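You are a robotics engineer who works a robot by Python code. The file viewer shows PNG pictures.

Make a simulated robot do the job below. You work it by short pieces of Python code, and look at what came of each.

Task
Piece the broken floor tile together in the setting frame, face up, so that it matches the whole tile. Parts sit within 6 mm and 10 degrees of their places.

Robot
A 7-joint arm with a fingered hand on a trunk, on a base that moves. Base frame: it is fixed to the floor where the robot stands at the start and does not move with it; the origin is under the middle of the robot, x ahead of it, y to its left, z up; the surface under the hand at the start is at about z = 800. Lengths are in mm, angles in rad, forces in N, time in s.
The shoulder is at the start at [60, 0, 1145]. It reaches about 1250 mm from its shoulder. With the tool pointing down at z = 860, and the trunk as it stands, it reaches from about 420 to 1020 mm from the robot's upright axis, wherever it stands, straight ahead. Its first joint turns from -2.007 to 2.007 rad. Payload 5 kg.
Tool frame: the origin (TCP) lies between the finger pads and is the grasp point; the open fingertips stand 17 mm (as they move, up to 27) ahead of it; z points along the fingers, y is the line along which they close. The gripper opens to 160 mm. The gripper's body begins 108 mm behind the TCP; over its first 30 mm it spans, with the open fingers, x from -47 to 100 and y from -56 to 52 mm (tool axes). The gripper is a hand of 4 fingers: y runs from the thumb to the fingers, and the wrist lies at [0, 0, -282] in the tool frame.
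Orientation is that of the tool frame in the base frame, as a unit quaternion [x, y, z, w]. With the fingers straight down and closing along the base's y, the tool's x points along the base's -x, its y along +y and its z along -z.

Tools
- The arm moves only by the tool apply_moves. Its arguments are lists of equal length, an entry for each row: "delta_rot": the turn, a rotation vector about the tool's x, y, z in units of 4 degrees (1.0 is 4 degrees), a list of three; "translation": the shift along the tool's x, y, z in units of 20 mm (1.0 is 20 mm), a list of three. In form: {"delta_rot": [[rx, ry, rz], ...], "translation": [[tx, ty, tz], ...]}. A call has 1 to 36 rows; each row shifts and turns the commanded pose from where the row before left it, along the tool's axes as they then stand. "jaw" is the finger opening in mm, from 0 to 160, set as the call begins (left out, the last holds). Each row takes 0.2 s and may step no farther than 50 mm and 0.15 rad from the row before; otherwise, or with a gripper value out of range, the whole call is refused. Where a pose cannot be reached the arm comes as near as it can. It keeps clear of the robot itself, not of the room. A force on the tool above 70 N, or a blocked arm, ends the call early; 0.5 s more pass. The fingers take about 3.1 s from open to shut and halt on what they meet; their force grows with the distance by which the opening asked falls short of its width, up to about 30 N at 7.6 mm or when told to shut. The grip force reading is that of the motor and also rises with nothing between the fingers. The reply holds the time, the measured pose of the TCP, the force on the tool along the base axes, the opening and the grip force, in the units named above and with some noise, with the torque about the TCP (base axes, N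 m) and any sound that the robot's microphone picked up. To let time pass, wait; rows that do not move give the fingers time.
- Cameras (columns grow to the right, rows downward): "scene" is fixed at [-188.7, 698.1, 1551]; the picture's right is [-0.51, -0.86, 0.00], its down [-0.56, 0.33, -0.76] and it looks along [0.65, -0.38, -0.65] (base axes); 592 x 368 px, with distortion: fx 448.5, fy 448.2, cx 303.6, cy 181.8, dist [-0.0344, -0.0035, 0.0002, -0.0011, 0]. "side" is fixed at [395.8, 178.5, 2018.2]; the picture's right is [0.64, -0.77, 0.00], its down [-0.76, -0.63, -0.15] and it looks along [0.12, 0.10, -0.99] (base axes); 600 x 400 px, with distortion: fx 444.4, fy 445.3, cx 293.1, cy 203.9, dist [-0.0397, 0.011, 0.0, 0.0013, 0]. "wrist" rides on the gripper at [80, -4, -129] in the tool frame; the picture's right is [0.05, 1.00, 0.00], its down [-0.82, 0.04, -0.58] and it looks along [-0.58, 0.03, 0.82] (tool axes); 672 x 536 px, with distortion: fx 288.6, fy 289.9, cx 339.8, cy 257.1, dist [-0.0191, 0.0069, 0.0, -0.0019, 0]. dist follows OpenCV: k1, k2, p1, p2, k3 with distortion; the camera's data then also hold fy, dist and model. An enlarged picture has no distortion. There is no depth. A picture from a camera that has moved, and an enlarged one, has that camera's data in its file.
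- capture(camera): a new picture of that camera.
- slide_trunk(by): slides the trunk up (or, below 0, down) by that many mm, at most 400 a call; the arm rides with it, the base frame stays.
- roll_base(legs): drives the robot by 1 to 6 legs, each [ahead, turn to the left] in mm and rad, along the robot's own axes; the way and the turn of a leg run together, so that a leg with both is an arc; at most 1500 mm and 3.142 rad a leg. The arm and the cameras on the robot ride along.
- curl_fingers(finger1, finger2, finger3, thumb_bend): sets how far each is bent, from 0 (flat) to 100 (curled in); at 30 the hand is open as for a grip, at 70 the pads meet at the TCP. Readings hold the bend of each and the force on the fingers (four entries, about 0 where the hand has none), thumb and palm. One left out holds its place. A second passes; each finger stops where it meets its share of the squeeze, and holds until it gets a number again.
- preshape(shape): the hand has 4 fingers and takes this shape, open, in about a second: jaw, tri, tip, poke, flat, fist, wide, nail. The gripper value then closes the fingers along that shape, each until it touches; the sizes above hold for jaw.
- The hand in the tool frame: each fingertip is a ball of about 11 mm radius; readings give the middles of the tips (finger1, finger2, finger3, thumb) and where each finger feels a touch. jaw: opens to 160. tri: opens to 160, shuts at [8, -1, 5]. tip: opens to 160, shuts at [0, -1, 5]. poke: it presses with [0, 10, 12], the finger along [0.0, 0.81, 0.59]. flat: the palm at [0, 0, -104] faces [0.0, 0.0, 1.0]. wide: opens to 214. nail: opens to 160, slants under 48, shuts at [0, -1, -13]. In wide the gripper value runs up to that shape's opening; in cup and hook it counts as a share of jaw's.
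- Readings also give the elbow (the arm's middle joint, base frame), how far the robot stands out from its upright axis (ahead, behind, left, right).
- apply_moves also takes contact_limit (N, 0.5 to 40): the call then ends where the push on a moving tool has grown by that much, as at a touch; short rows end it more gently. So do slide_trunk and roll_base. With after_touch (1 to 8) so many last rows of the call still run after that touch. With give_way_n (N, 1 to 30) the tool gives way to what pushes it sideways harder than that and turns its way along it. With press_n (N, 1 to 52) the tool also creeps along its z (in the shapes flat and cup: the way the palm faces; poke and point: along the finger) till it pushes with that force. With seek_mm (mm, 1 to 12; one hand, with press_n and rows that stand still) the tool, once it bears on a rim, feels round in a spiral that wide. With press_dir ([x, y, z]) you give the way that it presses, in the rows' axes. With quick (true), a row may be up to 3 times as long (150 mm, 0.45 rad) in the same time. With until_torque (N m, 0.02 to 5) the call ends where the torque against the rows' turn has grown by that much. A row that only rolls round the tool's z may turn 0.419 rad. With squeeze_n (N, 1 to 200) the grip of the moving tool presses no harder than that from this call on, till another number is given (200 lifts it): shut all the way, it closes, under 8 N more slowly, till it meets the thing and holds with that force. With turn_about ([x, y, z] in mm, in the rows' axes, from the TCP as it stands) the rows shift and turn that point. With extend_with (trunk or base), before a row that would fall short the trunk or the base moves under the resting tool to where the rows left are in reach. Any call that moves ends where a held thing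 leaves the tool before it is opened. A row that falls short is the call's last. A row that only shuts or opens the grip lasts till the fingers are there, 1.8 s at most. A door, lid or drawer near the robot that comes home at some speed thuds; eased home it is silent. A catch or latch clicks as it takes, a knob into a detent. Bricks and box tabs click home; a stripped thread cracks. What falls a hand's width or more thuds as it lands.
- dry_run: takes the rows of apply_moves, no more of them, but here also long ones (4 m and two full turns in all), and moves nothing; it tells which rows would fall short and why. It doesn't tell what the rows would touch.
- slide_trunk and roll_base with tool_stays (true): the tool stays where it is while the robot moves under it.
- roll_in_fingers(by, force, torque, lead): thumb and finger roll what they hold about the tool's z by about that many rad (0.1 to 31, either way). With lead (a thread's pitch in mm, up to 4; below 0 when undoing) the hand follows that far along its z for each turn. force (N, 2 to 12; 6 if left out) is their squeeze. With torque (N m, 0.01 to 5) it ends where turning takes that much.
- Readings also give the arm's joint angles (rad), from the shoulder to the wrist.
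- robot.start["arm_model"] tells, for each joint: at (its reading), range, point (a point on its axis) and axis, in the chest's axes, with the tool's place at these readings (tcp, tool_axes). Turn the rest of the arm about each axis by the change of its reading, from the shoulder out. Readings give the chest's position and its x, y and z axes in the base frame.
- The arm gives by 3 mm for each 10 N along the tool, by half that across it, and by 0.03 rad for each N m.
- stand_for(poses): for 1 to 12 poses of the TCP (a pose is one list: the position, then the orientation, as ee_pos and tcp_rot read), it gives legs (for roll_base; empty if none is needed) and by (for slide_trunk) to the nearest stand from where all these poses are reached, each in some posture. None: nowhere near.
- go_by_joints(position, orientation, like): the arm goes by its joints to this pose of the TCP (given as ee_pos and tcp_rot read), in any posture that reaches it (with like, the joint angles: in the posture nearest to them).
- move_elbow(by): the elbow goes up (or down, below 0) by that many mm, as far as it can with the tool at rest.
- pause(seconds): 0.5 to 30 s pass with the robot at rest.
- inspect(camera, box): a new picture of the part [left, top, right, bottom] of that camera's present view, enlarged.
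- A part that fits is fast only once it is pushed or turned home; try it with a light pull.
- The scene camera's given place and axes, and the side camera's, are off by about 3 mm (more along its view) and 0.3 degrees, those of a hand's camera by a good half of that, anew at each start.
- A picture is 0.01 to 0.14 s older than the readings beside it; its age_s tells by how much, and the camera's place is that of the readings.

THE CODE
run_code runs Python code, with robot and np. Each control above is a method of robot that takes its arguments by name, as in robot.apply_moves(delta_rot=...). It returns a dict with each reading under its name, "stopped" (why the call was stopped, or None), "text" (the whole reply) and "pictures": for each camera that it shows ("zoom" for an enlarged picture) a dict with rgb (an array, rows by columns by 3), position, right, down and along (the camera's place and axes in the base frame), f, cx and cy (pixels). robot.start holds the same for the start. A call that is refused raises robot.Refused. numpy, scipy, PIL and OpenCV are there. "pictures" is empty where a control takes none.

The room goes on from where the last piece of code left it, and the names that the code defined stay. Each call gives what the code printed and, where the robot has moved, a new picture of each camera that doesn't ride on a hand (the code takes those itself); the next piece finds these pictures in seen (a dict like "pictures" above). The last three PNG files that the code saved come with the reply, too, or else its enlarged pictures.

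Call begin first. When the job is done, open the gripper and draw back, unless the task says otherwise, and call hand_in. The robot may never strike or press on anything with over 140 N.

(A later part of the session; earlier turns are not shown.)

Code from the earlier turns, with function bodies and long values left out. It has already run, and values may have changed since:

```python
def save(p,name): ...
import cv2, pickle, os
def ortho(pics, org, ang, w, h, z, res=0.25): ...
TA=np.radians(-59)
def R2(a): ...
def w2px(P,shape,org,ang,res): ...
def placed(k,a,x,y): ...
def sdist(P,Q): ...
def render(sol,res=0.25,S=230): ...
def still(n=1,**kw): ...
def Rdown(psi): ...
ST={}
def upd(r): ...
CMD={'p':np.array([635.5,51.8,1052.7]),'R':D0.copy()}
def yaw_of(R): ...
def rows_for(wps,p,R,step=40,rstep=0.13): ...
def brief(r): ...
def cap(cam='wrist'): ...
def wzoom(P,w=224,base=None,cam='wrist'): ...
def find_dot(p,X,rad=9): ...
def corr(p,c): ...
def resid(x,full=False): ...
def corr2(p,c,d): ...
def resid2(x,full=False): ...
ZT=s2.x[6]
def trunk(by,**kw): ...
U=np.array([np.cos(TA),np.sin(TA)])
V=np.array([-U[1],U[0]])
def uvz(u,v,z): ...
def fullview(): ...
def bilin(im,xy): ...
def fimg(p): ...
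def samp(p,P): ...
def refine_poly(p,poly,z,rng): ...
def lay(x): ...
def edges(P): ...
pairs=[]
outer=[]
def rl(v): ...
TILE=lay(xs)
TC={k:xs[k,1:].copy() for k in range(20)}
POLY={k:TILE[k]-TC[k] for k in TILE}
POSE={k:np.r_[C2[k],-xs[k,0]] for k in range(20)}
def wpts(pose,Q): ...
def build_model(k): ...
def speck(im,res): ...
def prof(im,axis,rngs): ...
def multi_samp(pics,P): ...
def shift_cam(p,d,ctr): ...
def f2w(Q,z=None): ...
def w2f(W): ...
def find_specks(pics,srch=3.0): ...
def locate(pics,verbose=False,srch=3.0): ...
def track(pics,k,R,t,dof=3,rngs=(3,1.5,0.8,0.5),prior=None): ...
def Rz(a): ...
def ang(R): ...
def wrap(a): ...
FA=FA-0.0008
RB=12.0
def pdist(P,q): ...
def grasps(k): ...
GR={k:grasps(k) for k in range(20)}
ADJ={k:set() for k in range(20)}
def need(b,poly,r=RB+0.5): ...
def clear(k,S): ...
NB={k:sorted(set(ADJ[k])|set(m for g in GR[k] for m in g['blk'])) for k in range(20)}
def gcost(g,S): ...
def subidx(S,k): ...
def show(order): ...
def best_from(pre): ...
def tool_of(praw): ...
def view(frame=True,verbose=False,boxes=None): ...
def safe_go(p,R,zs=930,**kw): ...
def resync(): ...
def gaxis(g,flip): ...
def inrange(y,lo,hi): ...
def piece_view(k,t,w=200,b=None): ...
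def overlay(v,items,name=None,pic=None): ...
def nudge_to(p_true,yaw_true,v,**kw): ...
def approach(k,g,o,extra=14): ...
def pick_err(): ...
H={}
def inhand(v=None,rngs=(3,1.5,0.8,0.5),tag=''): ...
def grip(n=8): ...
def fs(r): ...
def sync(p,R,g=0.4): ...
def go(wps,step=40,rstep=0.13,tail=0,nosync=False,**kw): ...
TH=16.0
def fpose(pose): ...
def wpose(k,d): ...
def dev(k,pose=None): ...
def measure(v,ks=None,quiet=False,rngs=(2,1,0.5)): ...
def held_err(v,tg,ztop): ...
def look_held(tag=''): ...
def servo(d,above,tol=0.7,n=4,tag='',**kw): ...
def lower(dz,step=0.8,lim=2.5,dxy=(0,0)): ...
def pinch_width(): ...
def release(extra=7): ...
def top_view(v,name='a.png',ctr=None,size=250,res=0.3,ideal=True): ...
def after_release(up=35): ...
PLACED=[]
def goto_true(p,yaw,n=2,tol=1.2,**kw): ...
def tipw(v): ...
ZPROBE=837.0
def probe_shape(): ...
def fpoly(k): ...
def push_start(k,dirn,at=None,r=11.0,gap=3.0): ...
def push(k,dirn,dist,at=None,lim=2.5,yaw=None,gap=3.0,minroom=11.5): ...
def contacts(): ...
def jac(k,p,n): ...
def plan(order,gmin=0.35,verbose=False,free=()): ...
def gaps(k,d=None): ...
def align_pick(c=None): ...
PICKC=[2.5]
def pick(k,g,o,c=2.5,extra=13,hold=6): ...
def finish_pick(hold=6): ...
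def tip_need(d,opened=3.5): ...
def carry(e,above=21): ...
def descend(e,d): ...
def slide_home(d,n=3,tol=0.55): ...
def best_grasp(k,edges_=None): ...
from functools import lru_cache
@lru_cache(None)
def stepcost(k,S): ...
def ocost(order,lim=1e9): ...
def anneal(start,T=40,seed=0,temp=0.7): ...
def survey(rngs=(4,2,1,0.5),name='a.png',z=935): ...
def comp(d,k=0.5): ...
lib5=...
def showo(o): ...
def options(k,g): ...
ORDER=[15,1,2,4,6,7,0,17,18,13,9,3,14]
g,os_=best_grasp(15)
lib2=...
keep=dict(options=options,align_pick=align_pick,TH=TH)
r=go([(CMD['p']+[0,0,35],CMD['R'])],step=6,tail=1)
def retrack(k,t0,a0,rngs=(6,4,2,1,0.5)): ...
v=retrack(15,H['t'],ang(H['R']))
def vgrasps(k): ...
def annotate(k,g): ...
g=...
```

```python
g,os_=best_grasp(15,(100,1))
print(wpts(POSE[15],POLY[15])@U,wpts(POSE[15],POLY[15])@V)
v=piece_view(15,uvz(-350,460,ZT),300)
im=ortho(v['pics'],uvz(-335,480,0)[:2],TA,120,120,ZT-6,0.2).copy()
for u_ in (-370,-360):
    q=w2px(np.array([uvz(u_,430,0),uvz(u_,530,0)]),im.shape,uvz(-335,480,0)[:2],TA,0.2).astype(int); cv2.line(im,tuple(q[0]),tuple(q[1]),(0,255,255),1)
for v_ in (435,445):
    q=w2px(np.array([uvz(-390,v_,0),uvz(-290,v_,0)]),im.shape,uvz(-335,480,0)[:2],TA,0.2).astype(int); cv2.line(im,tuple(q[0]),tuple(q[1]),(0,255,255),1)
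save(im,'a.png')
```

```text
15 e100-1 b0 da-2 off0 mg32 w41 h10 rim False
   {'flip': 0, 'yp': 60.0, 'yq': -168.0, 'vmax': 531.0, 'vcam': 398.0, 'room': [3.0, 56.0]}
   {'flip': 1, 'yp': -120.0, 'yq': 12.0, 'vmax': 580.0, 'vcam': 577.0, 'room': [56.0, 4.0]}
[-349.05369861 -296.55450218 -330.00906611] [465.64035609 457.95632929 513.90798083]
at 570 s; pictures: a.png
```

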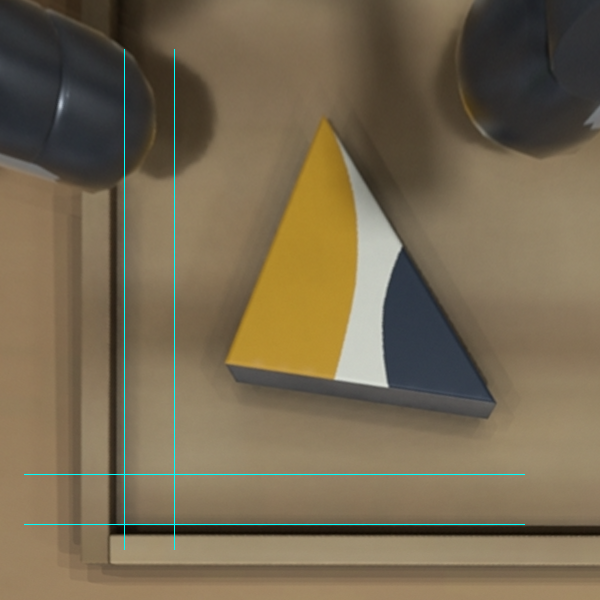

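```python
XT=[1.0]
lib5=lib5.replace("abs(el[0])<1.0 and abs(el[1])<2.0","abs(el[0])<XT[0] and abs(el[1])<2.0").replace("for it in range(5):\n        v,tg,yw,el,dy=pick_err()","for it in range(8):\n        v,tg,yw,el,dy=pick_err()").replace("or it==4: break","or it==7: break")
exec(lib5); open('lib5.py','w').write(lib5)
XT[0]=0.7; PICKC[0]=1.6; approach(15,g,os_[0],extra=8); print(brief(ST['r']),ST['r']['finger forces'])
def trial():
    r=grip(3); inhand(tag='gripped')
    r=go([(CMD['p']+[0,0,5],CMD['R'])],step=2,tail=1,nosync=True); inhand(tag='lifted')
    r=upd(robot.pause(seconds=3)); v=inhand(tag='3s'); print(r['finger forces'],r.get('touch'))
    overlay(v,[(H['k'],H['R'],H['t'],(255,0,255))],'b.png')
trial()
```

```text
hover 0.99 0.01 [-0.3 -1.2  0.4] -0.0
 pick err (tool x,y,z) [ 1.  -0.3 19.7] yaw 0.1 q 0.98
 pick err (tool x,y,z) [0.4 0.1 5.4] yaw -0.2 q 0.95
 pick err (tool x,y,z) [-0.1  0.2  2.2] yaw -0.1 q 0.93
{'p': [237.2, 527.5, 829.0], 'yaw': 60.5, 'F': [0.3, 0.0, -0.1], 'op': 49.0, 'g': 0.1, 'st': None} [0.0, 0.1, 0.0, 0.0, 0.0, 0.0]
{'p': [237.2, 527.4, 829.0], 'yaw': 60.5, 'F': [0.4, 0.2, 0.0], 'op': 36.9, 'g': 3.1, 'st': None} [0.1, 3.1, 0.0, 0.0, 3.2, 0.0] [None, [0.4, 20.3, 7.2], None, [0.3, -20.2, 4.6]] [[0.6, 29.3, 7.2], [-0.5, -30.6, 5.0]]
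 inhand gripped [-0.3 -6.1  2.9] moved [-0.1  1.1  0.2] tilt xy [-0.1 -0.1] turn 0.0 q 0.93
 inhand lifted [-0.3 -6.   3. ] moved [-0.   0.   0.1] tilt xy [ 0.5 -0.1] turn 0.1 q 0.85
 inhand 3s [-0.3 -6.   3. ] moved [ 0.  0. -0.] tilt xy [0.4 0.1] turn -0.1 q 0.93
[0.1, 3.2, 0.0, 0.1, 3.1, 0.1] [None, [-0.9, 20.7, 6.6], None, [0.4, -20.4, 4.6]]
at 582 s; pictures: scene, side, a.png, b.png
```

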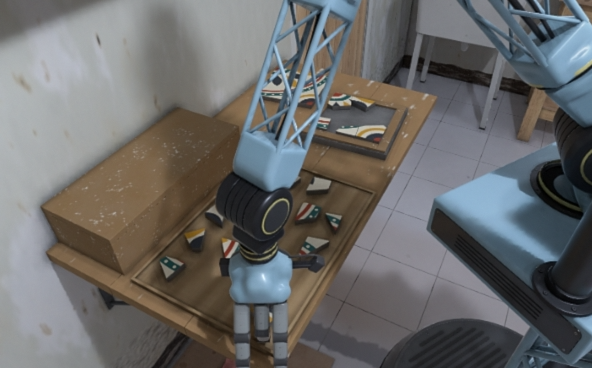

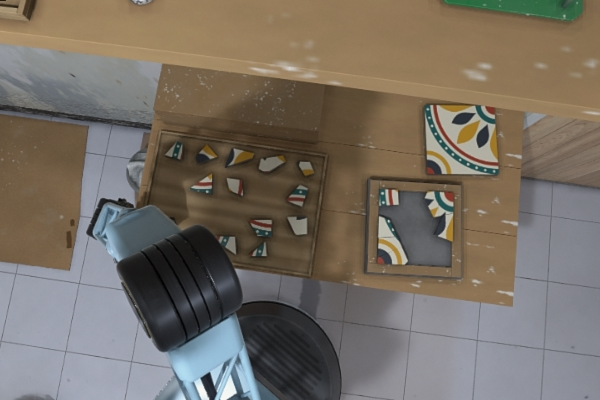

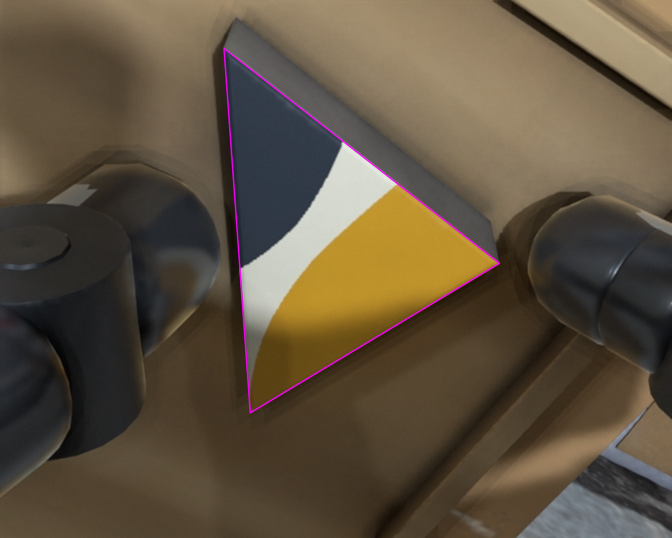

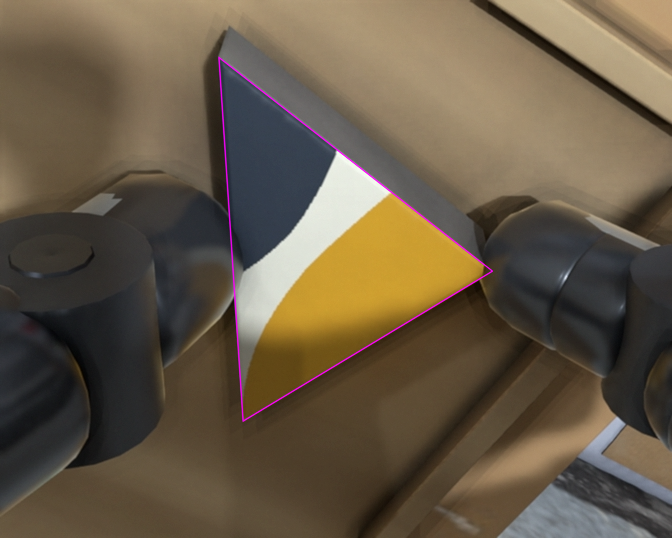

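```python
def firm(hold=5):
    r=go([(CMD['p']+[0,0,17],CMD['R'])],step=4,tail=1,nosync=True)
    if hold>3: r=upd(still(3,squeeze_n=hold))
    r=upd(robot.curl_fingers(finger1=0,finger3=0)); r=upd(still(3,squeeze_n=30))
    if max(r['bend'][0],r['bend'][2])>2: r=upd(robot.curl_fingers(finger1=0,finger3=0))
    print(' ',r['bend'],r['finger forces']); v=inhand(tag='held')
    if min(r['finger forces'][1],r['finger forces'][4])<1.5: raise RuntimeError('weak hold')
firm(5)
e=np.array([-1.5,-7.5,0]); v=carry(e,tol=1.6)
for d_ in [(-1.5,-7.5),(-1,-5),(0,-3),(1.3,0.6)]: print(d_,tip_need(np.r_[d_,0]))
r,v=descend(e,e); top_view(v,'c.png')
```

```text
[1.0, 61.0, 0.0, 61.0] [0.0, 4.8, 0.0, 0.0, 4.8, 0.0]
 inhand held [-0.4 -6.6  3. ] moved [-0.1 -0.5  0. ] tilt xy [-1. -0.] turn 0.0 q 0.87
 carried 1.1 [0.0, 4.7, 0.0, 0.1, 4.7, 0.1]
 inhand  [-0.4 -6.6  3.2] moved [-0.1 -0.   0.2] tilt xy [-1.  -0.2] turn -0.1 q 0.77
  held dev [-3.  -6.9  0.1] above 22.5 tcp z 866.6 specks 16
(-1.5, -7.5) (np.float64(854.7077632122481), 5)
(-1, -5) (np.float64(854.2567796258667), 5)
(0, -3) (np.float64(854.3845606809634), 5)
(1.3, 0.6) (np.float64(856.3672291889842), 12)
  end height 855.4 (5), shard on floor at 844.2
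  lower False [-0.6, -0.3, -0.4] [0.0, 4.8, 0.1, 0.0, 4.8, 0.1] [None, [-0.6, 20.3, 5.1], None, [-0.2, -20.8, 4.9]]
 inhand  [-0.4 -6.6  3.1] moved [ 0.1  0.  -0.1] tilt xy [-1.  -0.1] turn -0.0 q 0.76
  held dev [-1.7 -8.1  0.2] above 12.9 tcp z 857.0 specks 16
  gaps {12: [9.1, 8.8]}
at 600 s; pictures: scene, side, c.png
```

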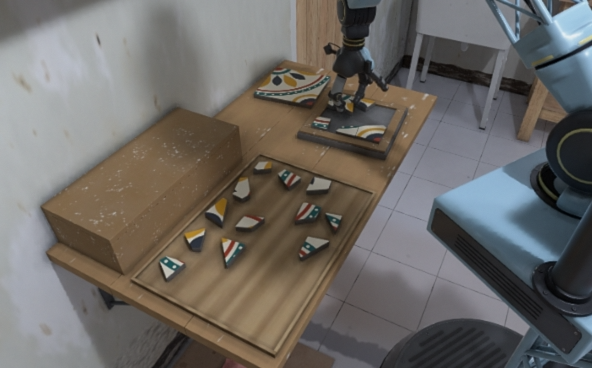

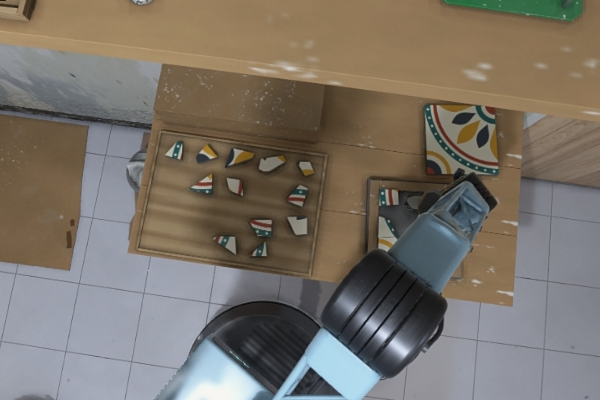

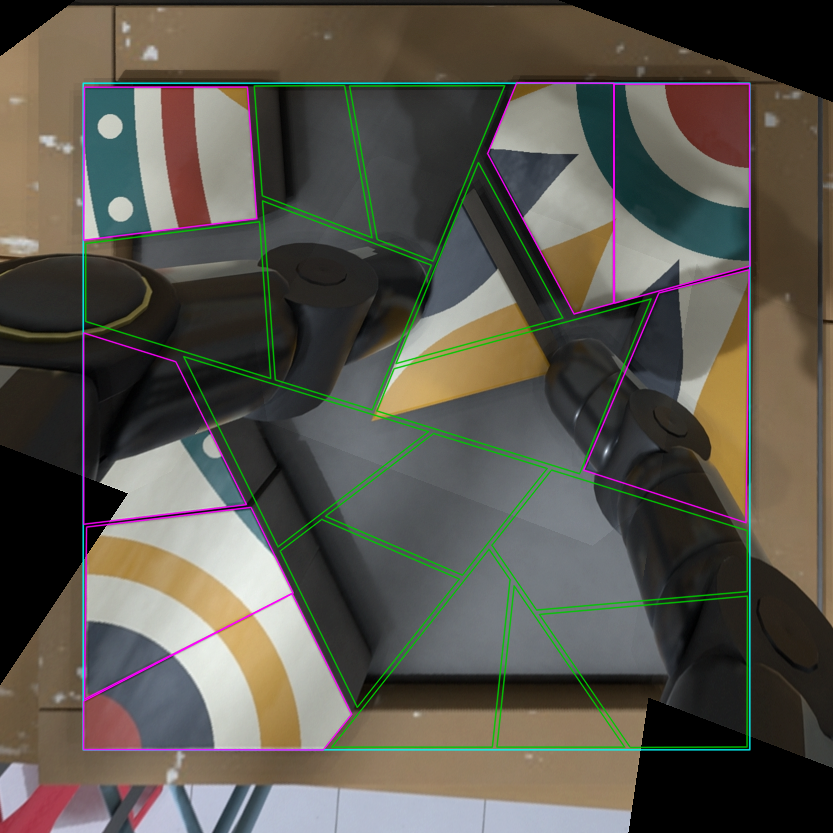

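```python
H['above']=12.3
slide_home(np.array([0.3,-1.0,0]),tol=1.0); print(ST['r']['force'],ST['r'].get('touch')); release(6); v=after_release()
```

```text
inhand  [-0.4 -6.6  3.1] moved [-0. -0.  0.] tilt xy [-1.  -0.2] turn 0.0 q 0.78
  held dev [ 0.2 -2.1  0.1] above 12.2 tcp z 856.3 specks 16
 inhand  [-0.4 -6.6  3.1] moved [ 0.  0. -0.] tilt xy [-1.1 -0.2] turn -0.0 q 0.78
  held dev [-0.1 -0.9 -0.4] above 12.9 tcp z 857.0 specks 17
  gaps {12: [3.9, 4.2]}
[-0.1, 0.2, -1.0] [None, [-0.1, 19.7, 5.9], None, [-0.3, -20.9, 5.2]]
  release 44.5 [0.0, 0.0, 0.1, 0.0, 0.1, 0.0] [0.5, -0.5, 0.5] []
 laid 15 [ 4.1 -2.  -0.4] dz 0.1 tilt 0.5 q 0.92 specks 23
at 608 s; pictures: scene, side, a.png
```

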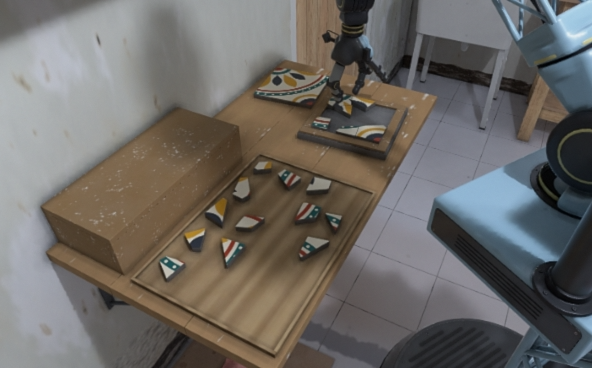

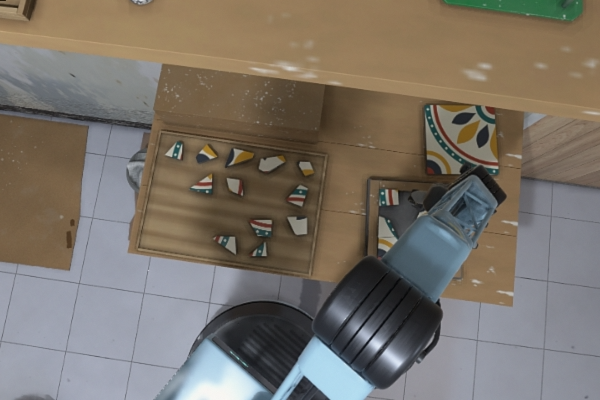

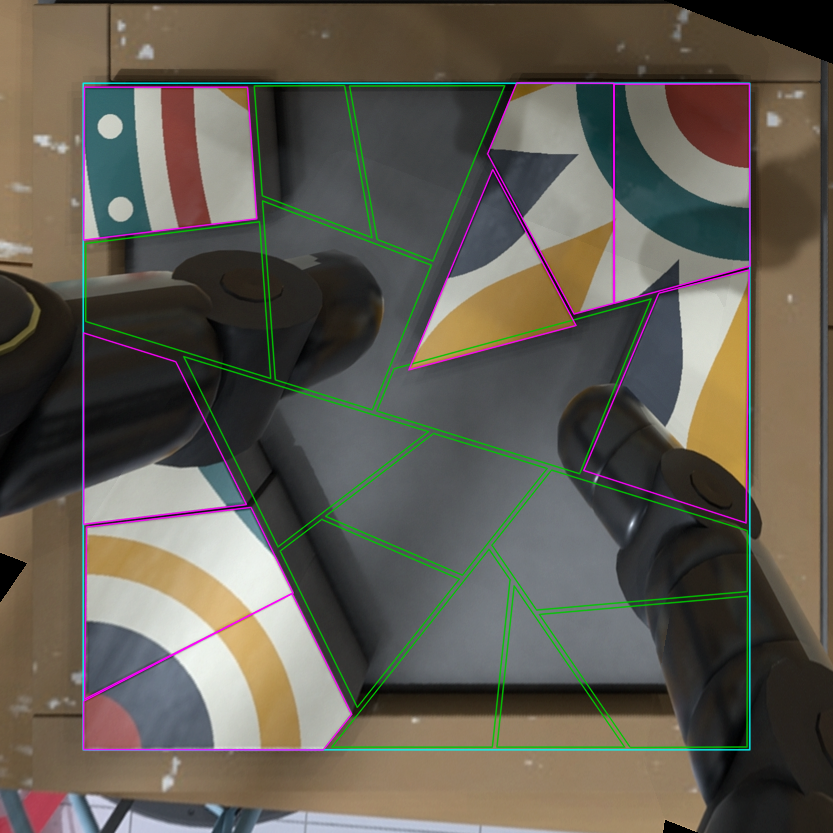

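```python
lib6=r'''
def push_to(k,tgt,at=None,dirn=None,tol=0.5,lim=2.5,yaw=None,look=True,minroom=11.0,gap=3.0):
    tgt=np.asarray(tgt,float); d=tgt-dev(k)[:2] if dirn is None else np.asarray(dirn,float)
    st,run,d,room=push_start(k,d,at,r=10.0,gap=gap); print('push_to',k,'from',dev(k).round(1),'start',st.round(1),'room %.1f'%room)
    if room<minroom: print('  no room'); return None
    if CMD['p'][2]<868: go([(np.r_[CMD['p'][:2],870],CMD['R'])],step=8)
    probe_shape(); tip=np.array(ST['r']['fingertips'][1])*[0,1,1]
    if yaw is None:
        w=R2(FA)@d; yaw=inrange(np.degrees(np.arctan2(w[1],w[0]))+180,-260,100)
        yaw=float(np.clip(yaw,-245,90))
    Ry=Rdown(yaw); xy=f2w(st)-(Ry@tip)[:2]
    safe_go(np.r_[xy,868],Ry,zs=870,yaw=yaw,tail=1)
    v=goto_true(np.r_[xy,ZPROBE+16+3],yaw,step=6,tol=1.2,n=3)
    r=go([(CMD['p']+[0,0,ZPROBE+3.5-v['p'][2]],CMD['R'])],step=1.5,contact_limit=2.5,tail=1,nosync=True)
    if r['stopped']:
        print('  touched on the way down',r['ee_pos'],r['force'],r.get('touch'))
        if r['ee_pos'][2]>ZPROBE+7: go([(CMD['p']+[0,0,25],CMD['R'])],step=5); return None
        go([(CMD['p']+[0,0,2.5],CMD['R'])],nosync=True)
    for it in range(4):
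        v=view(); q=measure(v,[k],quiet=True,rngs=(3,1.5,0.8,0.5)); rem=(tgt-dev(k)[:2])@d; b=w2f(v['p']+v['R']@tip); free=pdist(fpoly(k),b)-10.0
        print('  ',dev(k).round(1),'left %.1f free %.1f'%(rem,free),'seen' if q else 'UNSEEN','specks',v['n'])
        if rem<tol or (it and (r['stopped'] or not q)) or it==3: break
        side=(st-b)-d*((st-b)@d)
        r=go([(CMD['p']+np.r_[R2(FA)@(d*(max(free,0)+rem*0.9)+(side if it==0 else 0)),ZPROBE+3.5-v['p'][2]],CMD['R'])],step=0.6,contact_limit=lim,tail=1,nosync=True)
        if r['stopped']: print('   stop',r['force'],r.get('touch'))
    go([(CMD['p']+np.r_[R2(FA)@(-d*2.5),2],CMD['R']),(CMD['p']+np.r_[R2(FA)@(-d*2.5),32],CMD['R'])],step=4,nosync=True)
    return survey() if look else True
'''
exec(lib6); open('lib6.py','w').write(lib6)
v=push_to(15,(2.7,1.4))
```

```text
push_to 15 from [ 4.  -2.1 -0.4] start [32.7  9.8] room 25.5
   [ 4.3 -2.  -0.5] left 3.8 free 3.3 seen specks 7
   [ 2.4  1.4 -0.4] left -0.1 free -0.4 seen specks 8
 survey specks 35 missed [] {11: [-0.6, -0.4, -0.1], 16: [0.7, 0.5, 0.1], 12: [2.1, 0.9, -0.1], 5: [0.1, 1.1, -0.7], 19: [-0.7, -0.7, -0.1], 8: [0.1, -1.6, -0.5], 10: [-0.6, -2.1, -0.1], 15: [2.7, 1.3, -0.4]}
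at 627 s; pictures: scene, side, a.png
```

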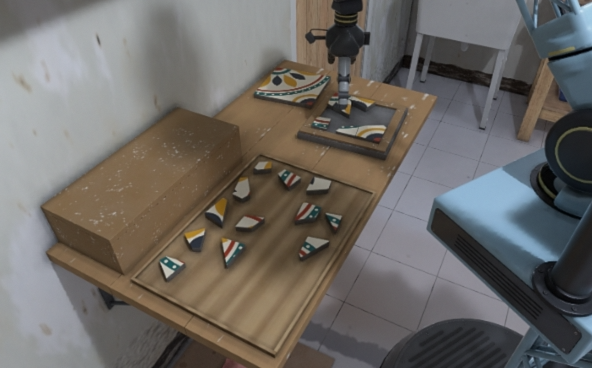

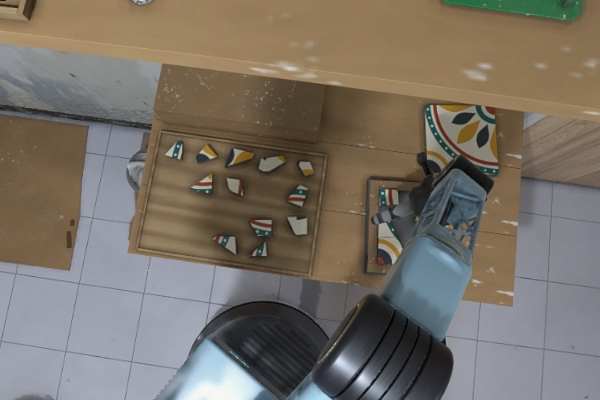

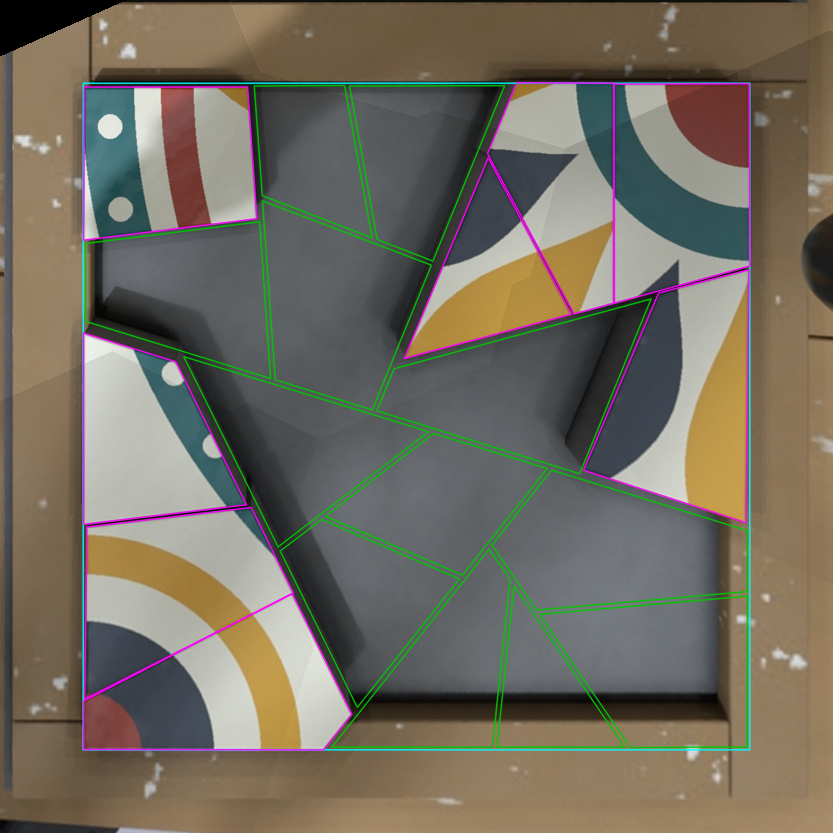

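```python
def ocost2(order,lim=1e9,detail=False):
    S=set(PLACED); c=0; pl=plan(order)
    for k in order:
        if k in PLACED: continue
        g=min(GR[k],key=lambda g:gcost(g,S)[0]); h=gcost(g,S)[1]
        cl,_=clear_c(k,frozenset(S&ADJ[k])); ne=len(set([i for a,i,m,j,_,_ in pairs if a==k and m in S]+[j for a,i,m,j,_,_ in pairs if m==k and a in S]+[i for a,i,n in outer if a==k]))
        tight=np.interp(cl,[1.5,3.5],[1,0]); drop=float(h>6)
        ck=0.4*g['cost']+drop*(0.7+tight*(1.5+g['cost']))+{0:3,1:0.8}.get(ne,0)+np.interp(pl[k]['c'],[1.2,1.6,2.3,3],[8,5,1.8,0])+0.1*np.hypot(*pl[k]['d'][:2])
        if detail: print(k,'e%d-%d b%.0f da%d'%(g['i'],g['j'],g['beta'],g['da']),'h%.0f'%h,'rim' if g['rim'] else '','final',pl[k]['d'].round(1),'clear %.1f tight %.1f cost %.1f'%(pl[k]['c'],tight,ck))
        c+=ck; S.add(k)
    return c
@lru_cache(None)
def clear_c(k,S): return clear(k,S)
ocost=ocost2
print(ocost2(ORDER))
Bs=[anneal(s_,22,i,1.2)[0] for i,s_ in enumerate([ORDER,[2,6,7,1,0,4,17,9,18,14,13,3],[2,17,18,13,3,6,0,1,4,7,9,14],[1,4,2,14,9,6,7,3,13,18,17,0]])]
for b_ in Bs: print(b_)
ocost2(min(Bs)[1],detail=True)
```

```text
26.499684205055797
(np.float64(24.92672408459414), [2, 1, 4, 9, 14, 6, 7, 0, 17, 18, 13, 3])
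(np.float64(24.92672408459414), [1, 4, 9, 2, 14, 6, 7, 0, 17, 18, 13, 3])
(np.float64(28.23633865533619), [17, 0, 1, 18, 13, 3, 7, 6, 4, 9, 14, 2])
(np.float64(28.395159517924768), [2, 1, 13, 4, 9, 14, 3, 18, 6, 7, 0, 17])
1 e0-2 b11 da0 h0 rim final [ 2.3  0.4 -0. ] clear 3.0 tight 0.0 cost 1.0
4 e0-2 b11 da0 h2 rim final [ 2.2  0.5 -0. ] clear 3.0 tight 0.9 cost 0.7
9 e0-2 b2 da0 h0 rim final [-0.5 -0.  -0. ] clear 3.0 tight 0.5 cost 0.2
2 e0-2 b16 da0 h12  final [ 0.6  0.6 -0. ] clear 3.0 tight 0.0 cost 1.4
14 e0-2 b2 da0 h12  final [-0. -0. -0.] clear 2.0 tight 1.0 cost 5.9
6 e101-2 b0 da6 h12  final [-0.4  1.1 -0. ] clear 3.0 tight 0.0 cost 1.9
7 e1-3 b3 da0 h12  final [-1.2  1.7 -0. ] clear 3.0 tight 0.0 cost 1.0
0 e0-2 b7 da0 h12  final [-0.1 -0.  -0. ] clear 3.0 tight 0.2 cost 1.3
17 e1-3 b16 da0 h12  final [-1.8 -0.5 -0. ] clear 2.8 tight 0.0 cost 2.1
18 e101-2 b0 da10 h9 rim final [-2.1 -0.  -0. ] clear 3.0 tight 0.0 cost 2.3
13 e0-2 b2 da0 h0 rim final [-0.  -0.5 -0. ] clear 3.0 tight 0.3 cost 0.1
3 e100-2 b0 da-2 h12 rim final [-0.6 -0.  -0. ] clear 2.3 tight 1.0 cost 6.9
at 627 s; pictures: none, as the robot has not moved
```

```python
ORDER=[1,4,9,2,14,6,7,0,17,18,13,3]
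def stage_front(k,g,o,extra):
    if CMD['p'][2]<868: go([(np.r_[CMD['p'][:2],872],CMD['R'])],step=8)
    r=safe_go(uvz(POSE[k][:2]@U,620,905),Rdown(o['yp']),zs=905,yaw=o['yp'],jaw=float(g['w']+extra),tail=3); print(brief(r),r['joint angles'][6])
    if r['stopped'] or abs((yaw_of(ST['R'])-o['yp']+180)%360-180)>2: raise RuntimeError('not there')
def back_out():
    r=go([(np.r_[CMD['p'][:2],880],CMD['R']),(uvz(CMD['p'][:2]@U,615,900),CMD['R'])],step=15)
g,os_=best_grasp(1); XT[0]=1.0; PICKC[0]=2.5
o=min(os_,key=lambda o:o['vmax']); stage_front(1,g,o,10); approach(1,g,o,10); print(brief(ST['r'])); save(wzoom(ST['p']+[0,0,40],130,cam='scene'),'b.png')
```

```text
1 e0-2 b11 da0 off2 mg6 w49 h0 rim True
   {'flip': 0, 'yp': 70.0, 'yq': -245.0, 'vmax': 783.0, 'vcam': 652.0, 'room': [24.0, 16.0]}
   {'flip': 1, 'yp': -110.0, 'yq': -65.0, 'vmax': 835.0, 'vcam': 810.0, 'room': [15.0, 25.0]}
{'p': [410.5, 521.6, 906.3], 'yaw': 69.4, 'F': [0.3, -0.4, -0.3], 'op': 59.4, 'g': 0.1, 'st': None} -1.25
hover 1.0 0.01 [ 0.9 -2.1 -0.4] 0.1
 pick err (tool x,y,z) [-0.4  0.2 20.9] yaw -0.4 q 1.0
 pick err (tool x,y,z) [ 0.  -0.9  6.1] yaw 0.1 q 1.0
 pick err (tool x,y,z) [-0.2 -0.   3.3] yaw 0.1 q 1.0
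 pick err (tool x,y,z) [ 0.2 -0.   1.8] yaw 0.1 q 1.0
{'p': [488.4, 576.3, 829.2], 'yaw': 69.5, 'F': [0.4, -0.2, -0.1], 'op': 59.4, 'g': 0.0, 'st': None}
at 639 s; pictures: scene, side, a.png, b.png
```

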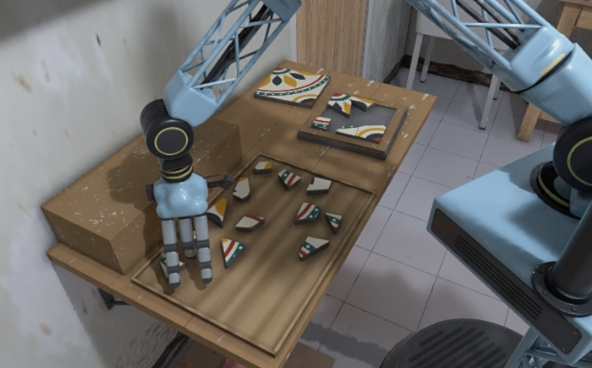

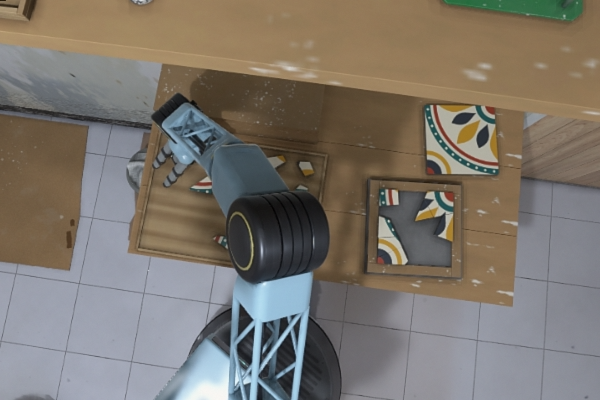

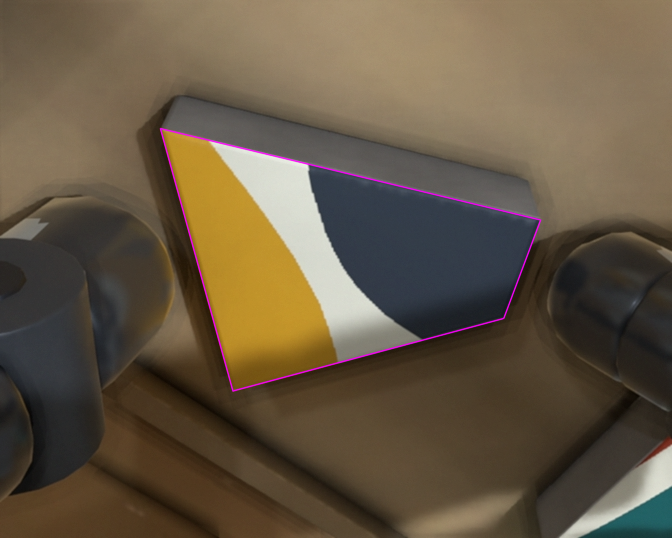

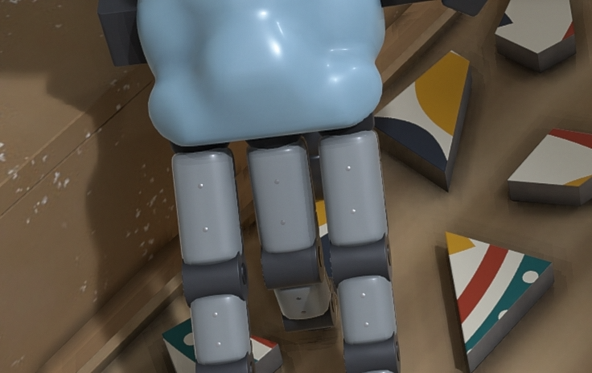

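```python
finish_pick(5); back_out()
e,d=np.array([-1.3,-2.2,0]),np.array([2.7,0.3,0])
v=carry(e); r,v=descend(e,d); top_view(v,'c.png'); print(tip_need(e),tip_need(d))
```

```text
{'p': [488.4, 576.2, 829.3], 'yaw': 69.5, 'F': [0.5, 0.7, 0.5], 'op': 44.3, 'g': 2.8, 'st': None} [0.0, 3.1, 0.0, 0.1, 3.0, 0.0] [None, [1.2, 23.2, 6.5], None, [2.4, -24.7, 5.8]] [[0.2, 32.8, 6.7], [0.4, -34.9, 4.4]]
 inhand gripped [ 4.5 -2.9  2.4] moved [0.  1.2 0.1] tilt xy [-0.1 -0.2] turn -0.2 q 0.92
 inhand lifted [ 4.4 -2.9  2.7] moved [-0.1  0.   0.3] tilt xy [ 0.2 -0.8] turn -0.0 q 0.93
  [1.0, 59.0, 0.0, 59.0] [0.0, 5.0, 0.0, 0.0, 5.0, 0.1]
 inhand held [ 4.4 -3.   2.6] moved [ 0.  -0.1 -0.1] tilt xy [-0.1 -0.8] turn -0.0 q 0.93
 carried 2.276 [0.0, 5.0, 0.1, 0.0, 5.0, 0.1]
 inhand  [ 4.5 -3.   2.8] moved [0.1 0.  0.2] tilt xy [-0.4 -1.5] turn -0.1 q 0.91
  held dev [-1.9 -2.8  0.4] above 22.5 tcp z 866.3 specks 7
  end height 849.2 (rim), shard on floor at 843.8
  lower False [0.4, 0.9, -1.4] [0.1, 5.1, 0.0, 0.0, 4.9, 0.0] [None, [1.2, 24.8, 5.6], None, [1.2, -24.8, 4.9]]
 inhand  [ 4.6 -3.   2.8] moved [ 0. -0. -0.] tilt xy [-0.2 -1.3] turn 0.0 q 0.9
  held dev [-3.1 -2.7  0.3] above 5.3 tcp z 849.0 specks 8
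  gaps {12: [4.8, 5.0], 15: [5.0, 5.5], 'rim01': [3.2, 3.5]}
(np.float64(848.5), 'rim') (np.float64(848.5), 'rim')
at 665 s; pictures: scene, side, b.png, c.png
```

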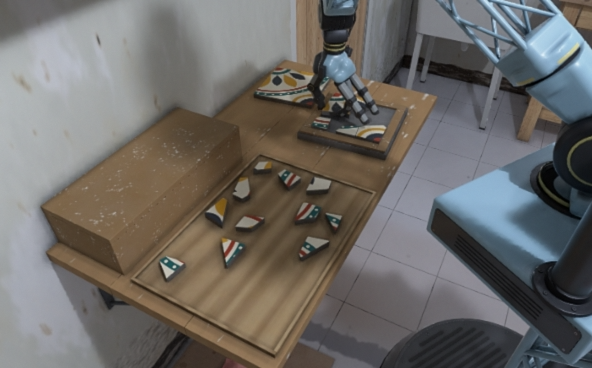

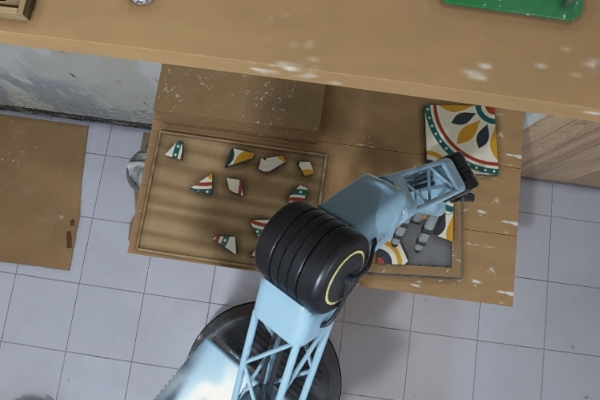

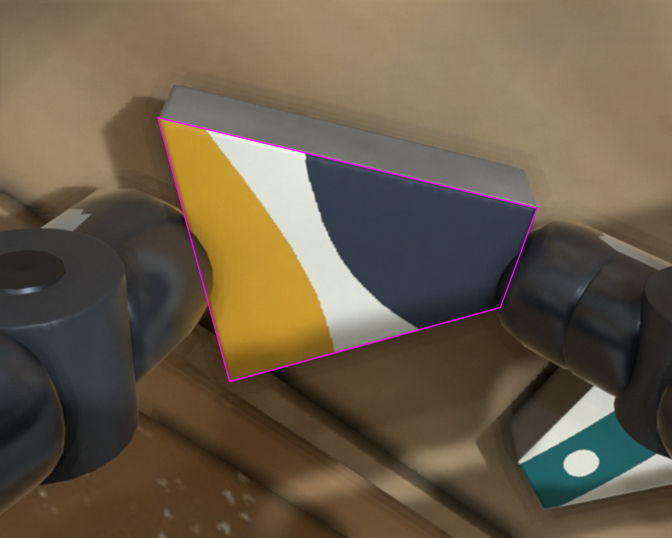

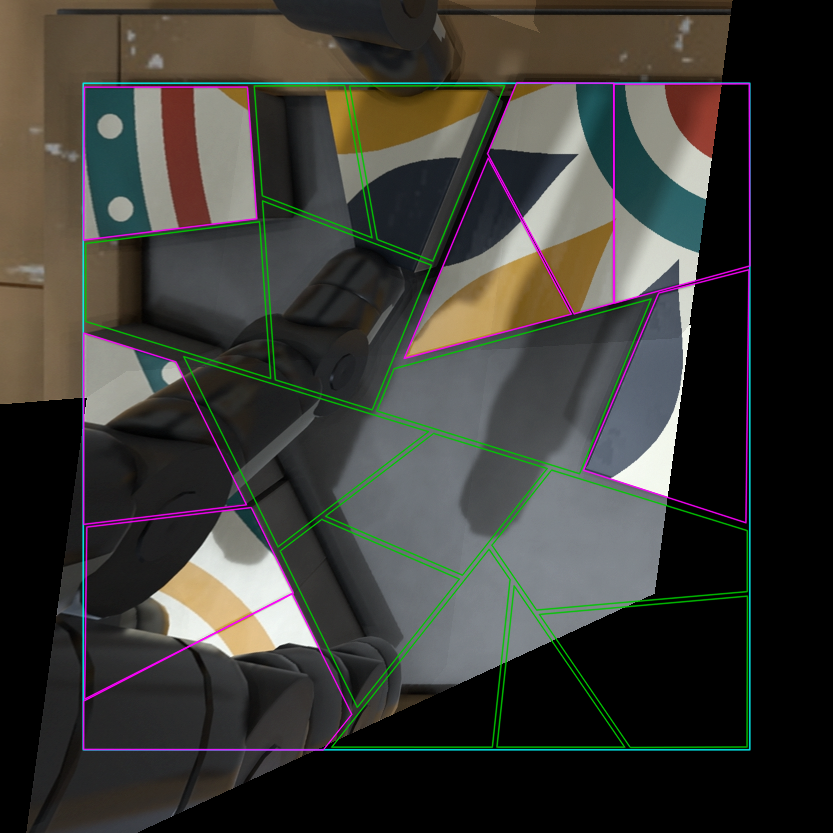

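```python
print(ST['r']['elbow']); H['above']=5.0
slide_home(np.array([2.7,0.2,0]),tol=0.8); release(); v=after_release(); v=survey()
g,os_=best_grasp(4); PL=plan(ORDER); print(PL[4]); print([ (round(x['cost0'],1),x['i'],x['j'],x['da'],x['off'],round(x['wall']),{m:round(h) for m,h in x['blk'].items()}) for x in sorted(GR[4],key=lambda x:x['cost0'])[:14]])
```

```text
[428.2, 171.4, 1433.6]
 inhand  [ 4.6 -2.9  2.7] moved [ 0.   0.1 -0. ] tilt xy [-0.2 -1.4] turn 0.0 q 0.9
  held dev [ 2.5 -1.  -0.1] above 5.0 tcp z 848.7 specks 6
 inhand  [ 4.6 -2.8  2.8] moved [-0.  0.  0.] tilt xy [-0.2 -1.3] turn -0.0 q 0.9
  held dev [ 3.1  0.2 -0.2] above 5.1 tcp z 848.8 specks 7
  gaps {12: [0.1, 0.1], 15: [0.6, 0.8], 'rim01': [0.6, 0.4]}
  release 51.7 [0.1, 0.1, 0.0, 0.0, 0.1, 0.1] [-0.3, -0.1, 0.0] []
 laid 1 [3.1 0.1 1.4] dz 0.2 tilt 0.2 q 1.00 specks 9
 survey specks 33 missed [] {11: [-0.6, -0.5, -0.1], 16: [0.8, 0.5, 0.1], 12: [2.1, 0.8, -0.1], 5: [0.2, 1.1, -0.6], 19: [-0.6, -0.7, -0.0], 8: [0.2, -1.7, -0.4], 10: [-0.6, -2.1, -0.1], 15: [2.7, 1.2, -0.4], 1: [2.9, 0.1, 1.4]}
4 e0-2 b11 da0 off0 mg6 w38 h2 rim True
   {'flip': 0, 'yp': 138.0, 'yq': -64.0, 'vmax': 802.0, 'vcam': 777.0, 'room': [19.0, 4.0]}
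   {'flip': 1, 'yp': -42.0, 'yq': -244.0, 'vmax': 863.0, 'vcam': 709.0, 'room': [3.0, 20.0]}
{'d': array([ 1.7584662,  0.49     , -0.       ]), 'e': array([ 1.08730478, -1.96952831, -0.        ]), 'c': np.float64(2.969528307887093)}
[(np.float64(0.3), 1, 3, 0, 0, 19, {1: 12, 11: 12}), (np.float64(0.4), 1, 3, 0, 1, 18, {1: 12, 11: 12}), (np.float64(0.5), 1, 3, 0, -1, 19, {1: 12, 11: 12}), (np.float64(0.7), 1, 3, -4, 0, 18, {1: 12, 11: 12}), (np.float64(0.8), 1, 3, 4, 0, 18, {1: 12, 11: 12}), (np.float64(0.8), 1, 3, -4, 1, 18, {1: 12, 11: 12}), (np.float64(0.8), 1, 3, 0, 2, 18, {1: 12, 11: 12}), (np.float64(0.9), 1, 3, -4, -1, 19, {1: 12, 11: 12}), (np.float64(0.9), 1, 3, 4, 1, 19, {1: 12, 11: 12}), (np.float64(1.0), 1, 3, 4, -1, 18, {1: 12, 11: 12}), (np.float64(1.0), 1, 3, 0, -2, 18, {1: 12, 11: 12}), (np.float64(1.2), 0, 2, 0, 0, 4, {9: 11, 11: 2, 14: 12}), (np.float64(1.2), 0, 2, 0, -1, 4, {9: 11, 11: 5, 14: 12}), (np.float64(1.3), 1, 3, -4, 2, 17, {1: 12, 11: 12})]
at 674 s; pictures: scene, side, a.png
```

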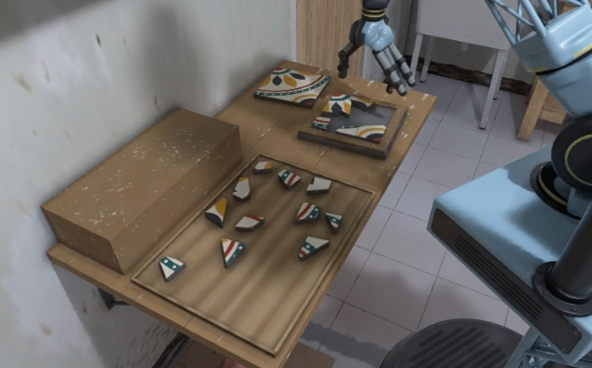

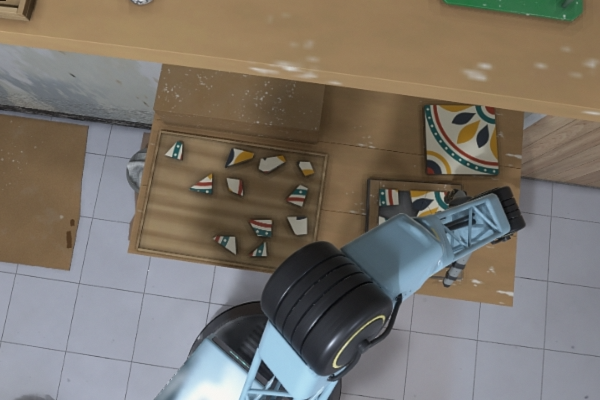

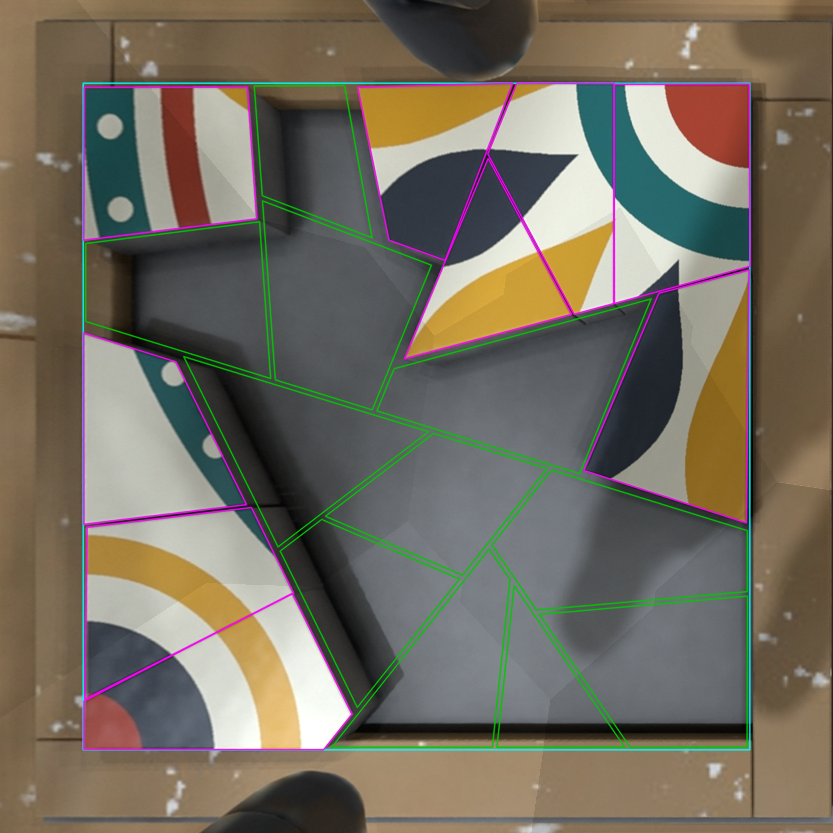

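```python
g,os_=best_grasp(4,(1,3)); XT[0]=1.0; PICKC[0]=3.0
o=min(os_,key=lambda o:o['vmax']); stage_front(4,g,o,11); approach(4,g,o,11); finish_pick(5); back_out()
e,d=np.array([1.1,-2.0,0]),np.array([1.2,-1.0,0])
v=carry(e,tol=1.0); r,v=descend(e,d); top_view(v,'c.png')
```

```text
4 e1-3 b3 da0 off0 mg11 w29 h12 rim False
   {'flip': 0, 'yp': -114.0, 'yq': 43.0, 'vmax': 833.0, 'vcam': 818.0, 'room': [16.0, 36.0]}
   {'flip': 1, 'yp': 66.0, 'yq': -137.0, 'vmax': 780.0, 'vcam': 651.0, 'room': [36.0, 17.0]}
{'p': [557.0, 279.4, 905.7], 'yaw': 65.9, 'F': [0.2, 0.3, 1.1], 'op': 41.6, 'g': 0.0, 'st': None} -1.66
hover 1.0 0.01 [-1.4  0.2 -1.5] -0.1
 pick err (tool x,y,z) [-1.4 -0.8 19.5] yaw -0.3 q 1.0
 pick err (tool x,y,z) [-0.3 -1.   5.8] yaw 0.1 q 1.0
 pick err (tool x,y,z) [ 0.1 -0.9  4. ] yaw 0.2 q 1.0
 pick err (tool x,y,z) [-0.8  0.4  2.6] yaw -0.3 q 1.0
{'p': [641.0, 331.0, 828.5], 'yaw': 65.8, 'F': [0.0, 0.1, 0.7], 'op': 26.8, 'g': 3.0, 'st': None} [0.0, 2.3, 0.0, 0.1, 2.4, 0.1] [None, [-0.3, 12.9, 6.7], None, [-0.7, -16.3, 5.1]] [[0.0, 22.4, 5.6], [0.7, -26.4, 3.9]]
 inhand gripped [-1.5 -0.2  3.1] moved [-0.1 -1.2  0. ] tilt xy [-0.3 -0.3] turn 0.0 q 0.84
 inhand lifted [-1.6 -0.2  3.4] moved [-0.1  0.   0.2] tilt xy [-0.3 -0.4] turn -0.0 q 0.83
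  [0.0, 64.0, 0.0, 62.0] [0.1, 4.8, 0.0, 0.0, 4.6, 0.0]
 inhand held [-1.6  0.2  3.7] moved [-0.   0.4  0.3] tilt xy [ 2.6 -0.3] turn 0.0 q 0.8
 carried 0.73 [0.0, 4.7, 0.0, 0.1, 4.6, 0.1]
 inhand  [-1.7  0.2  3.7] moved [-0.  0. -0.] tilt xy [ 3.3 -0.2] turn 0.1 q 0.81
  held dev [-0.3 -3.5  0.1] above 23.4 tcp z 868.1 specks 22
 inhand  [-1.6  0.2  3.5] moved [ 0.1 -0.  -0.1] tilt xy [ 3.1 -0.2] turn -0.1 q 0.81
  held dev [ 1.6 -2.3 -0.3] above 20.6 tcp z 865.1 specks 23
  end height 858.2 (1), shard on floor at 844.5
  lower False [-0.1, 0.2, 1.0] [0.0, 4.9, 0.1, 0.0, 4.5, 0.1] [None, [-0.3, 13.8, 6.7], None, [-1.2, -16.1, 4.3]]
 inhand  [-1.5  0.2  3.4] moved [ 0.1  0.  -0.1] tilt xy [ 3.  -0.1] turn 0.0 q 0.81
  held dev [ 0.9 -2.8 -0.3] above 13.7 tcp z 858.1 specks 22
  gaps {1: [3.2, 4.6], 11: [2.8, 2.7], 'rim01': [3.6, 3.4]}
at 712 s; pictures: scene, side, a.png, b.png, c.png
```

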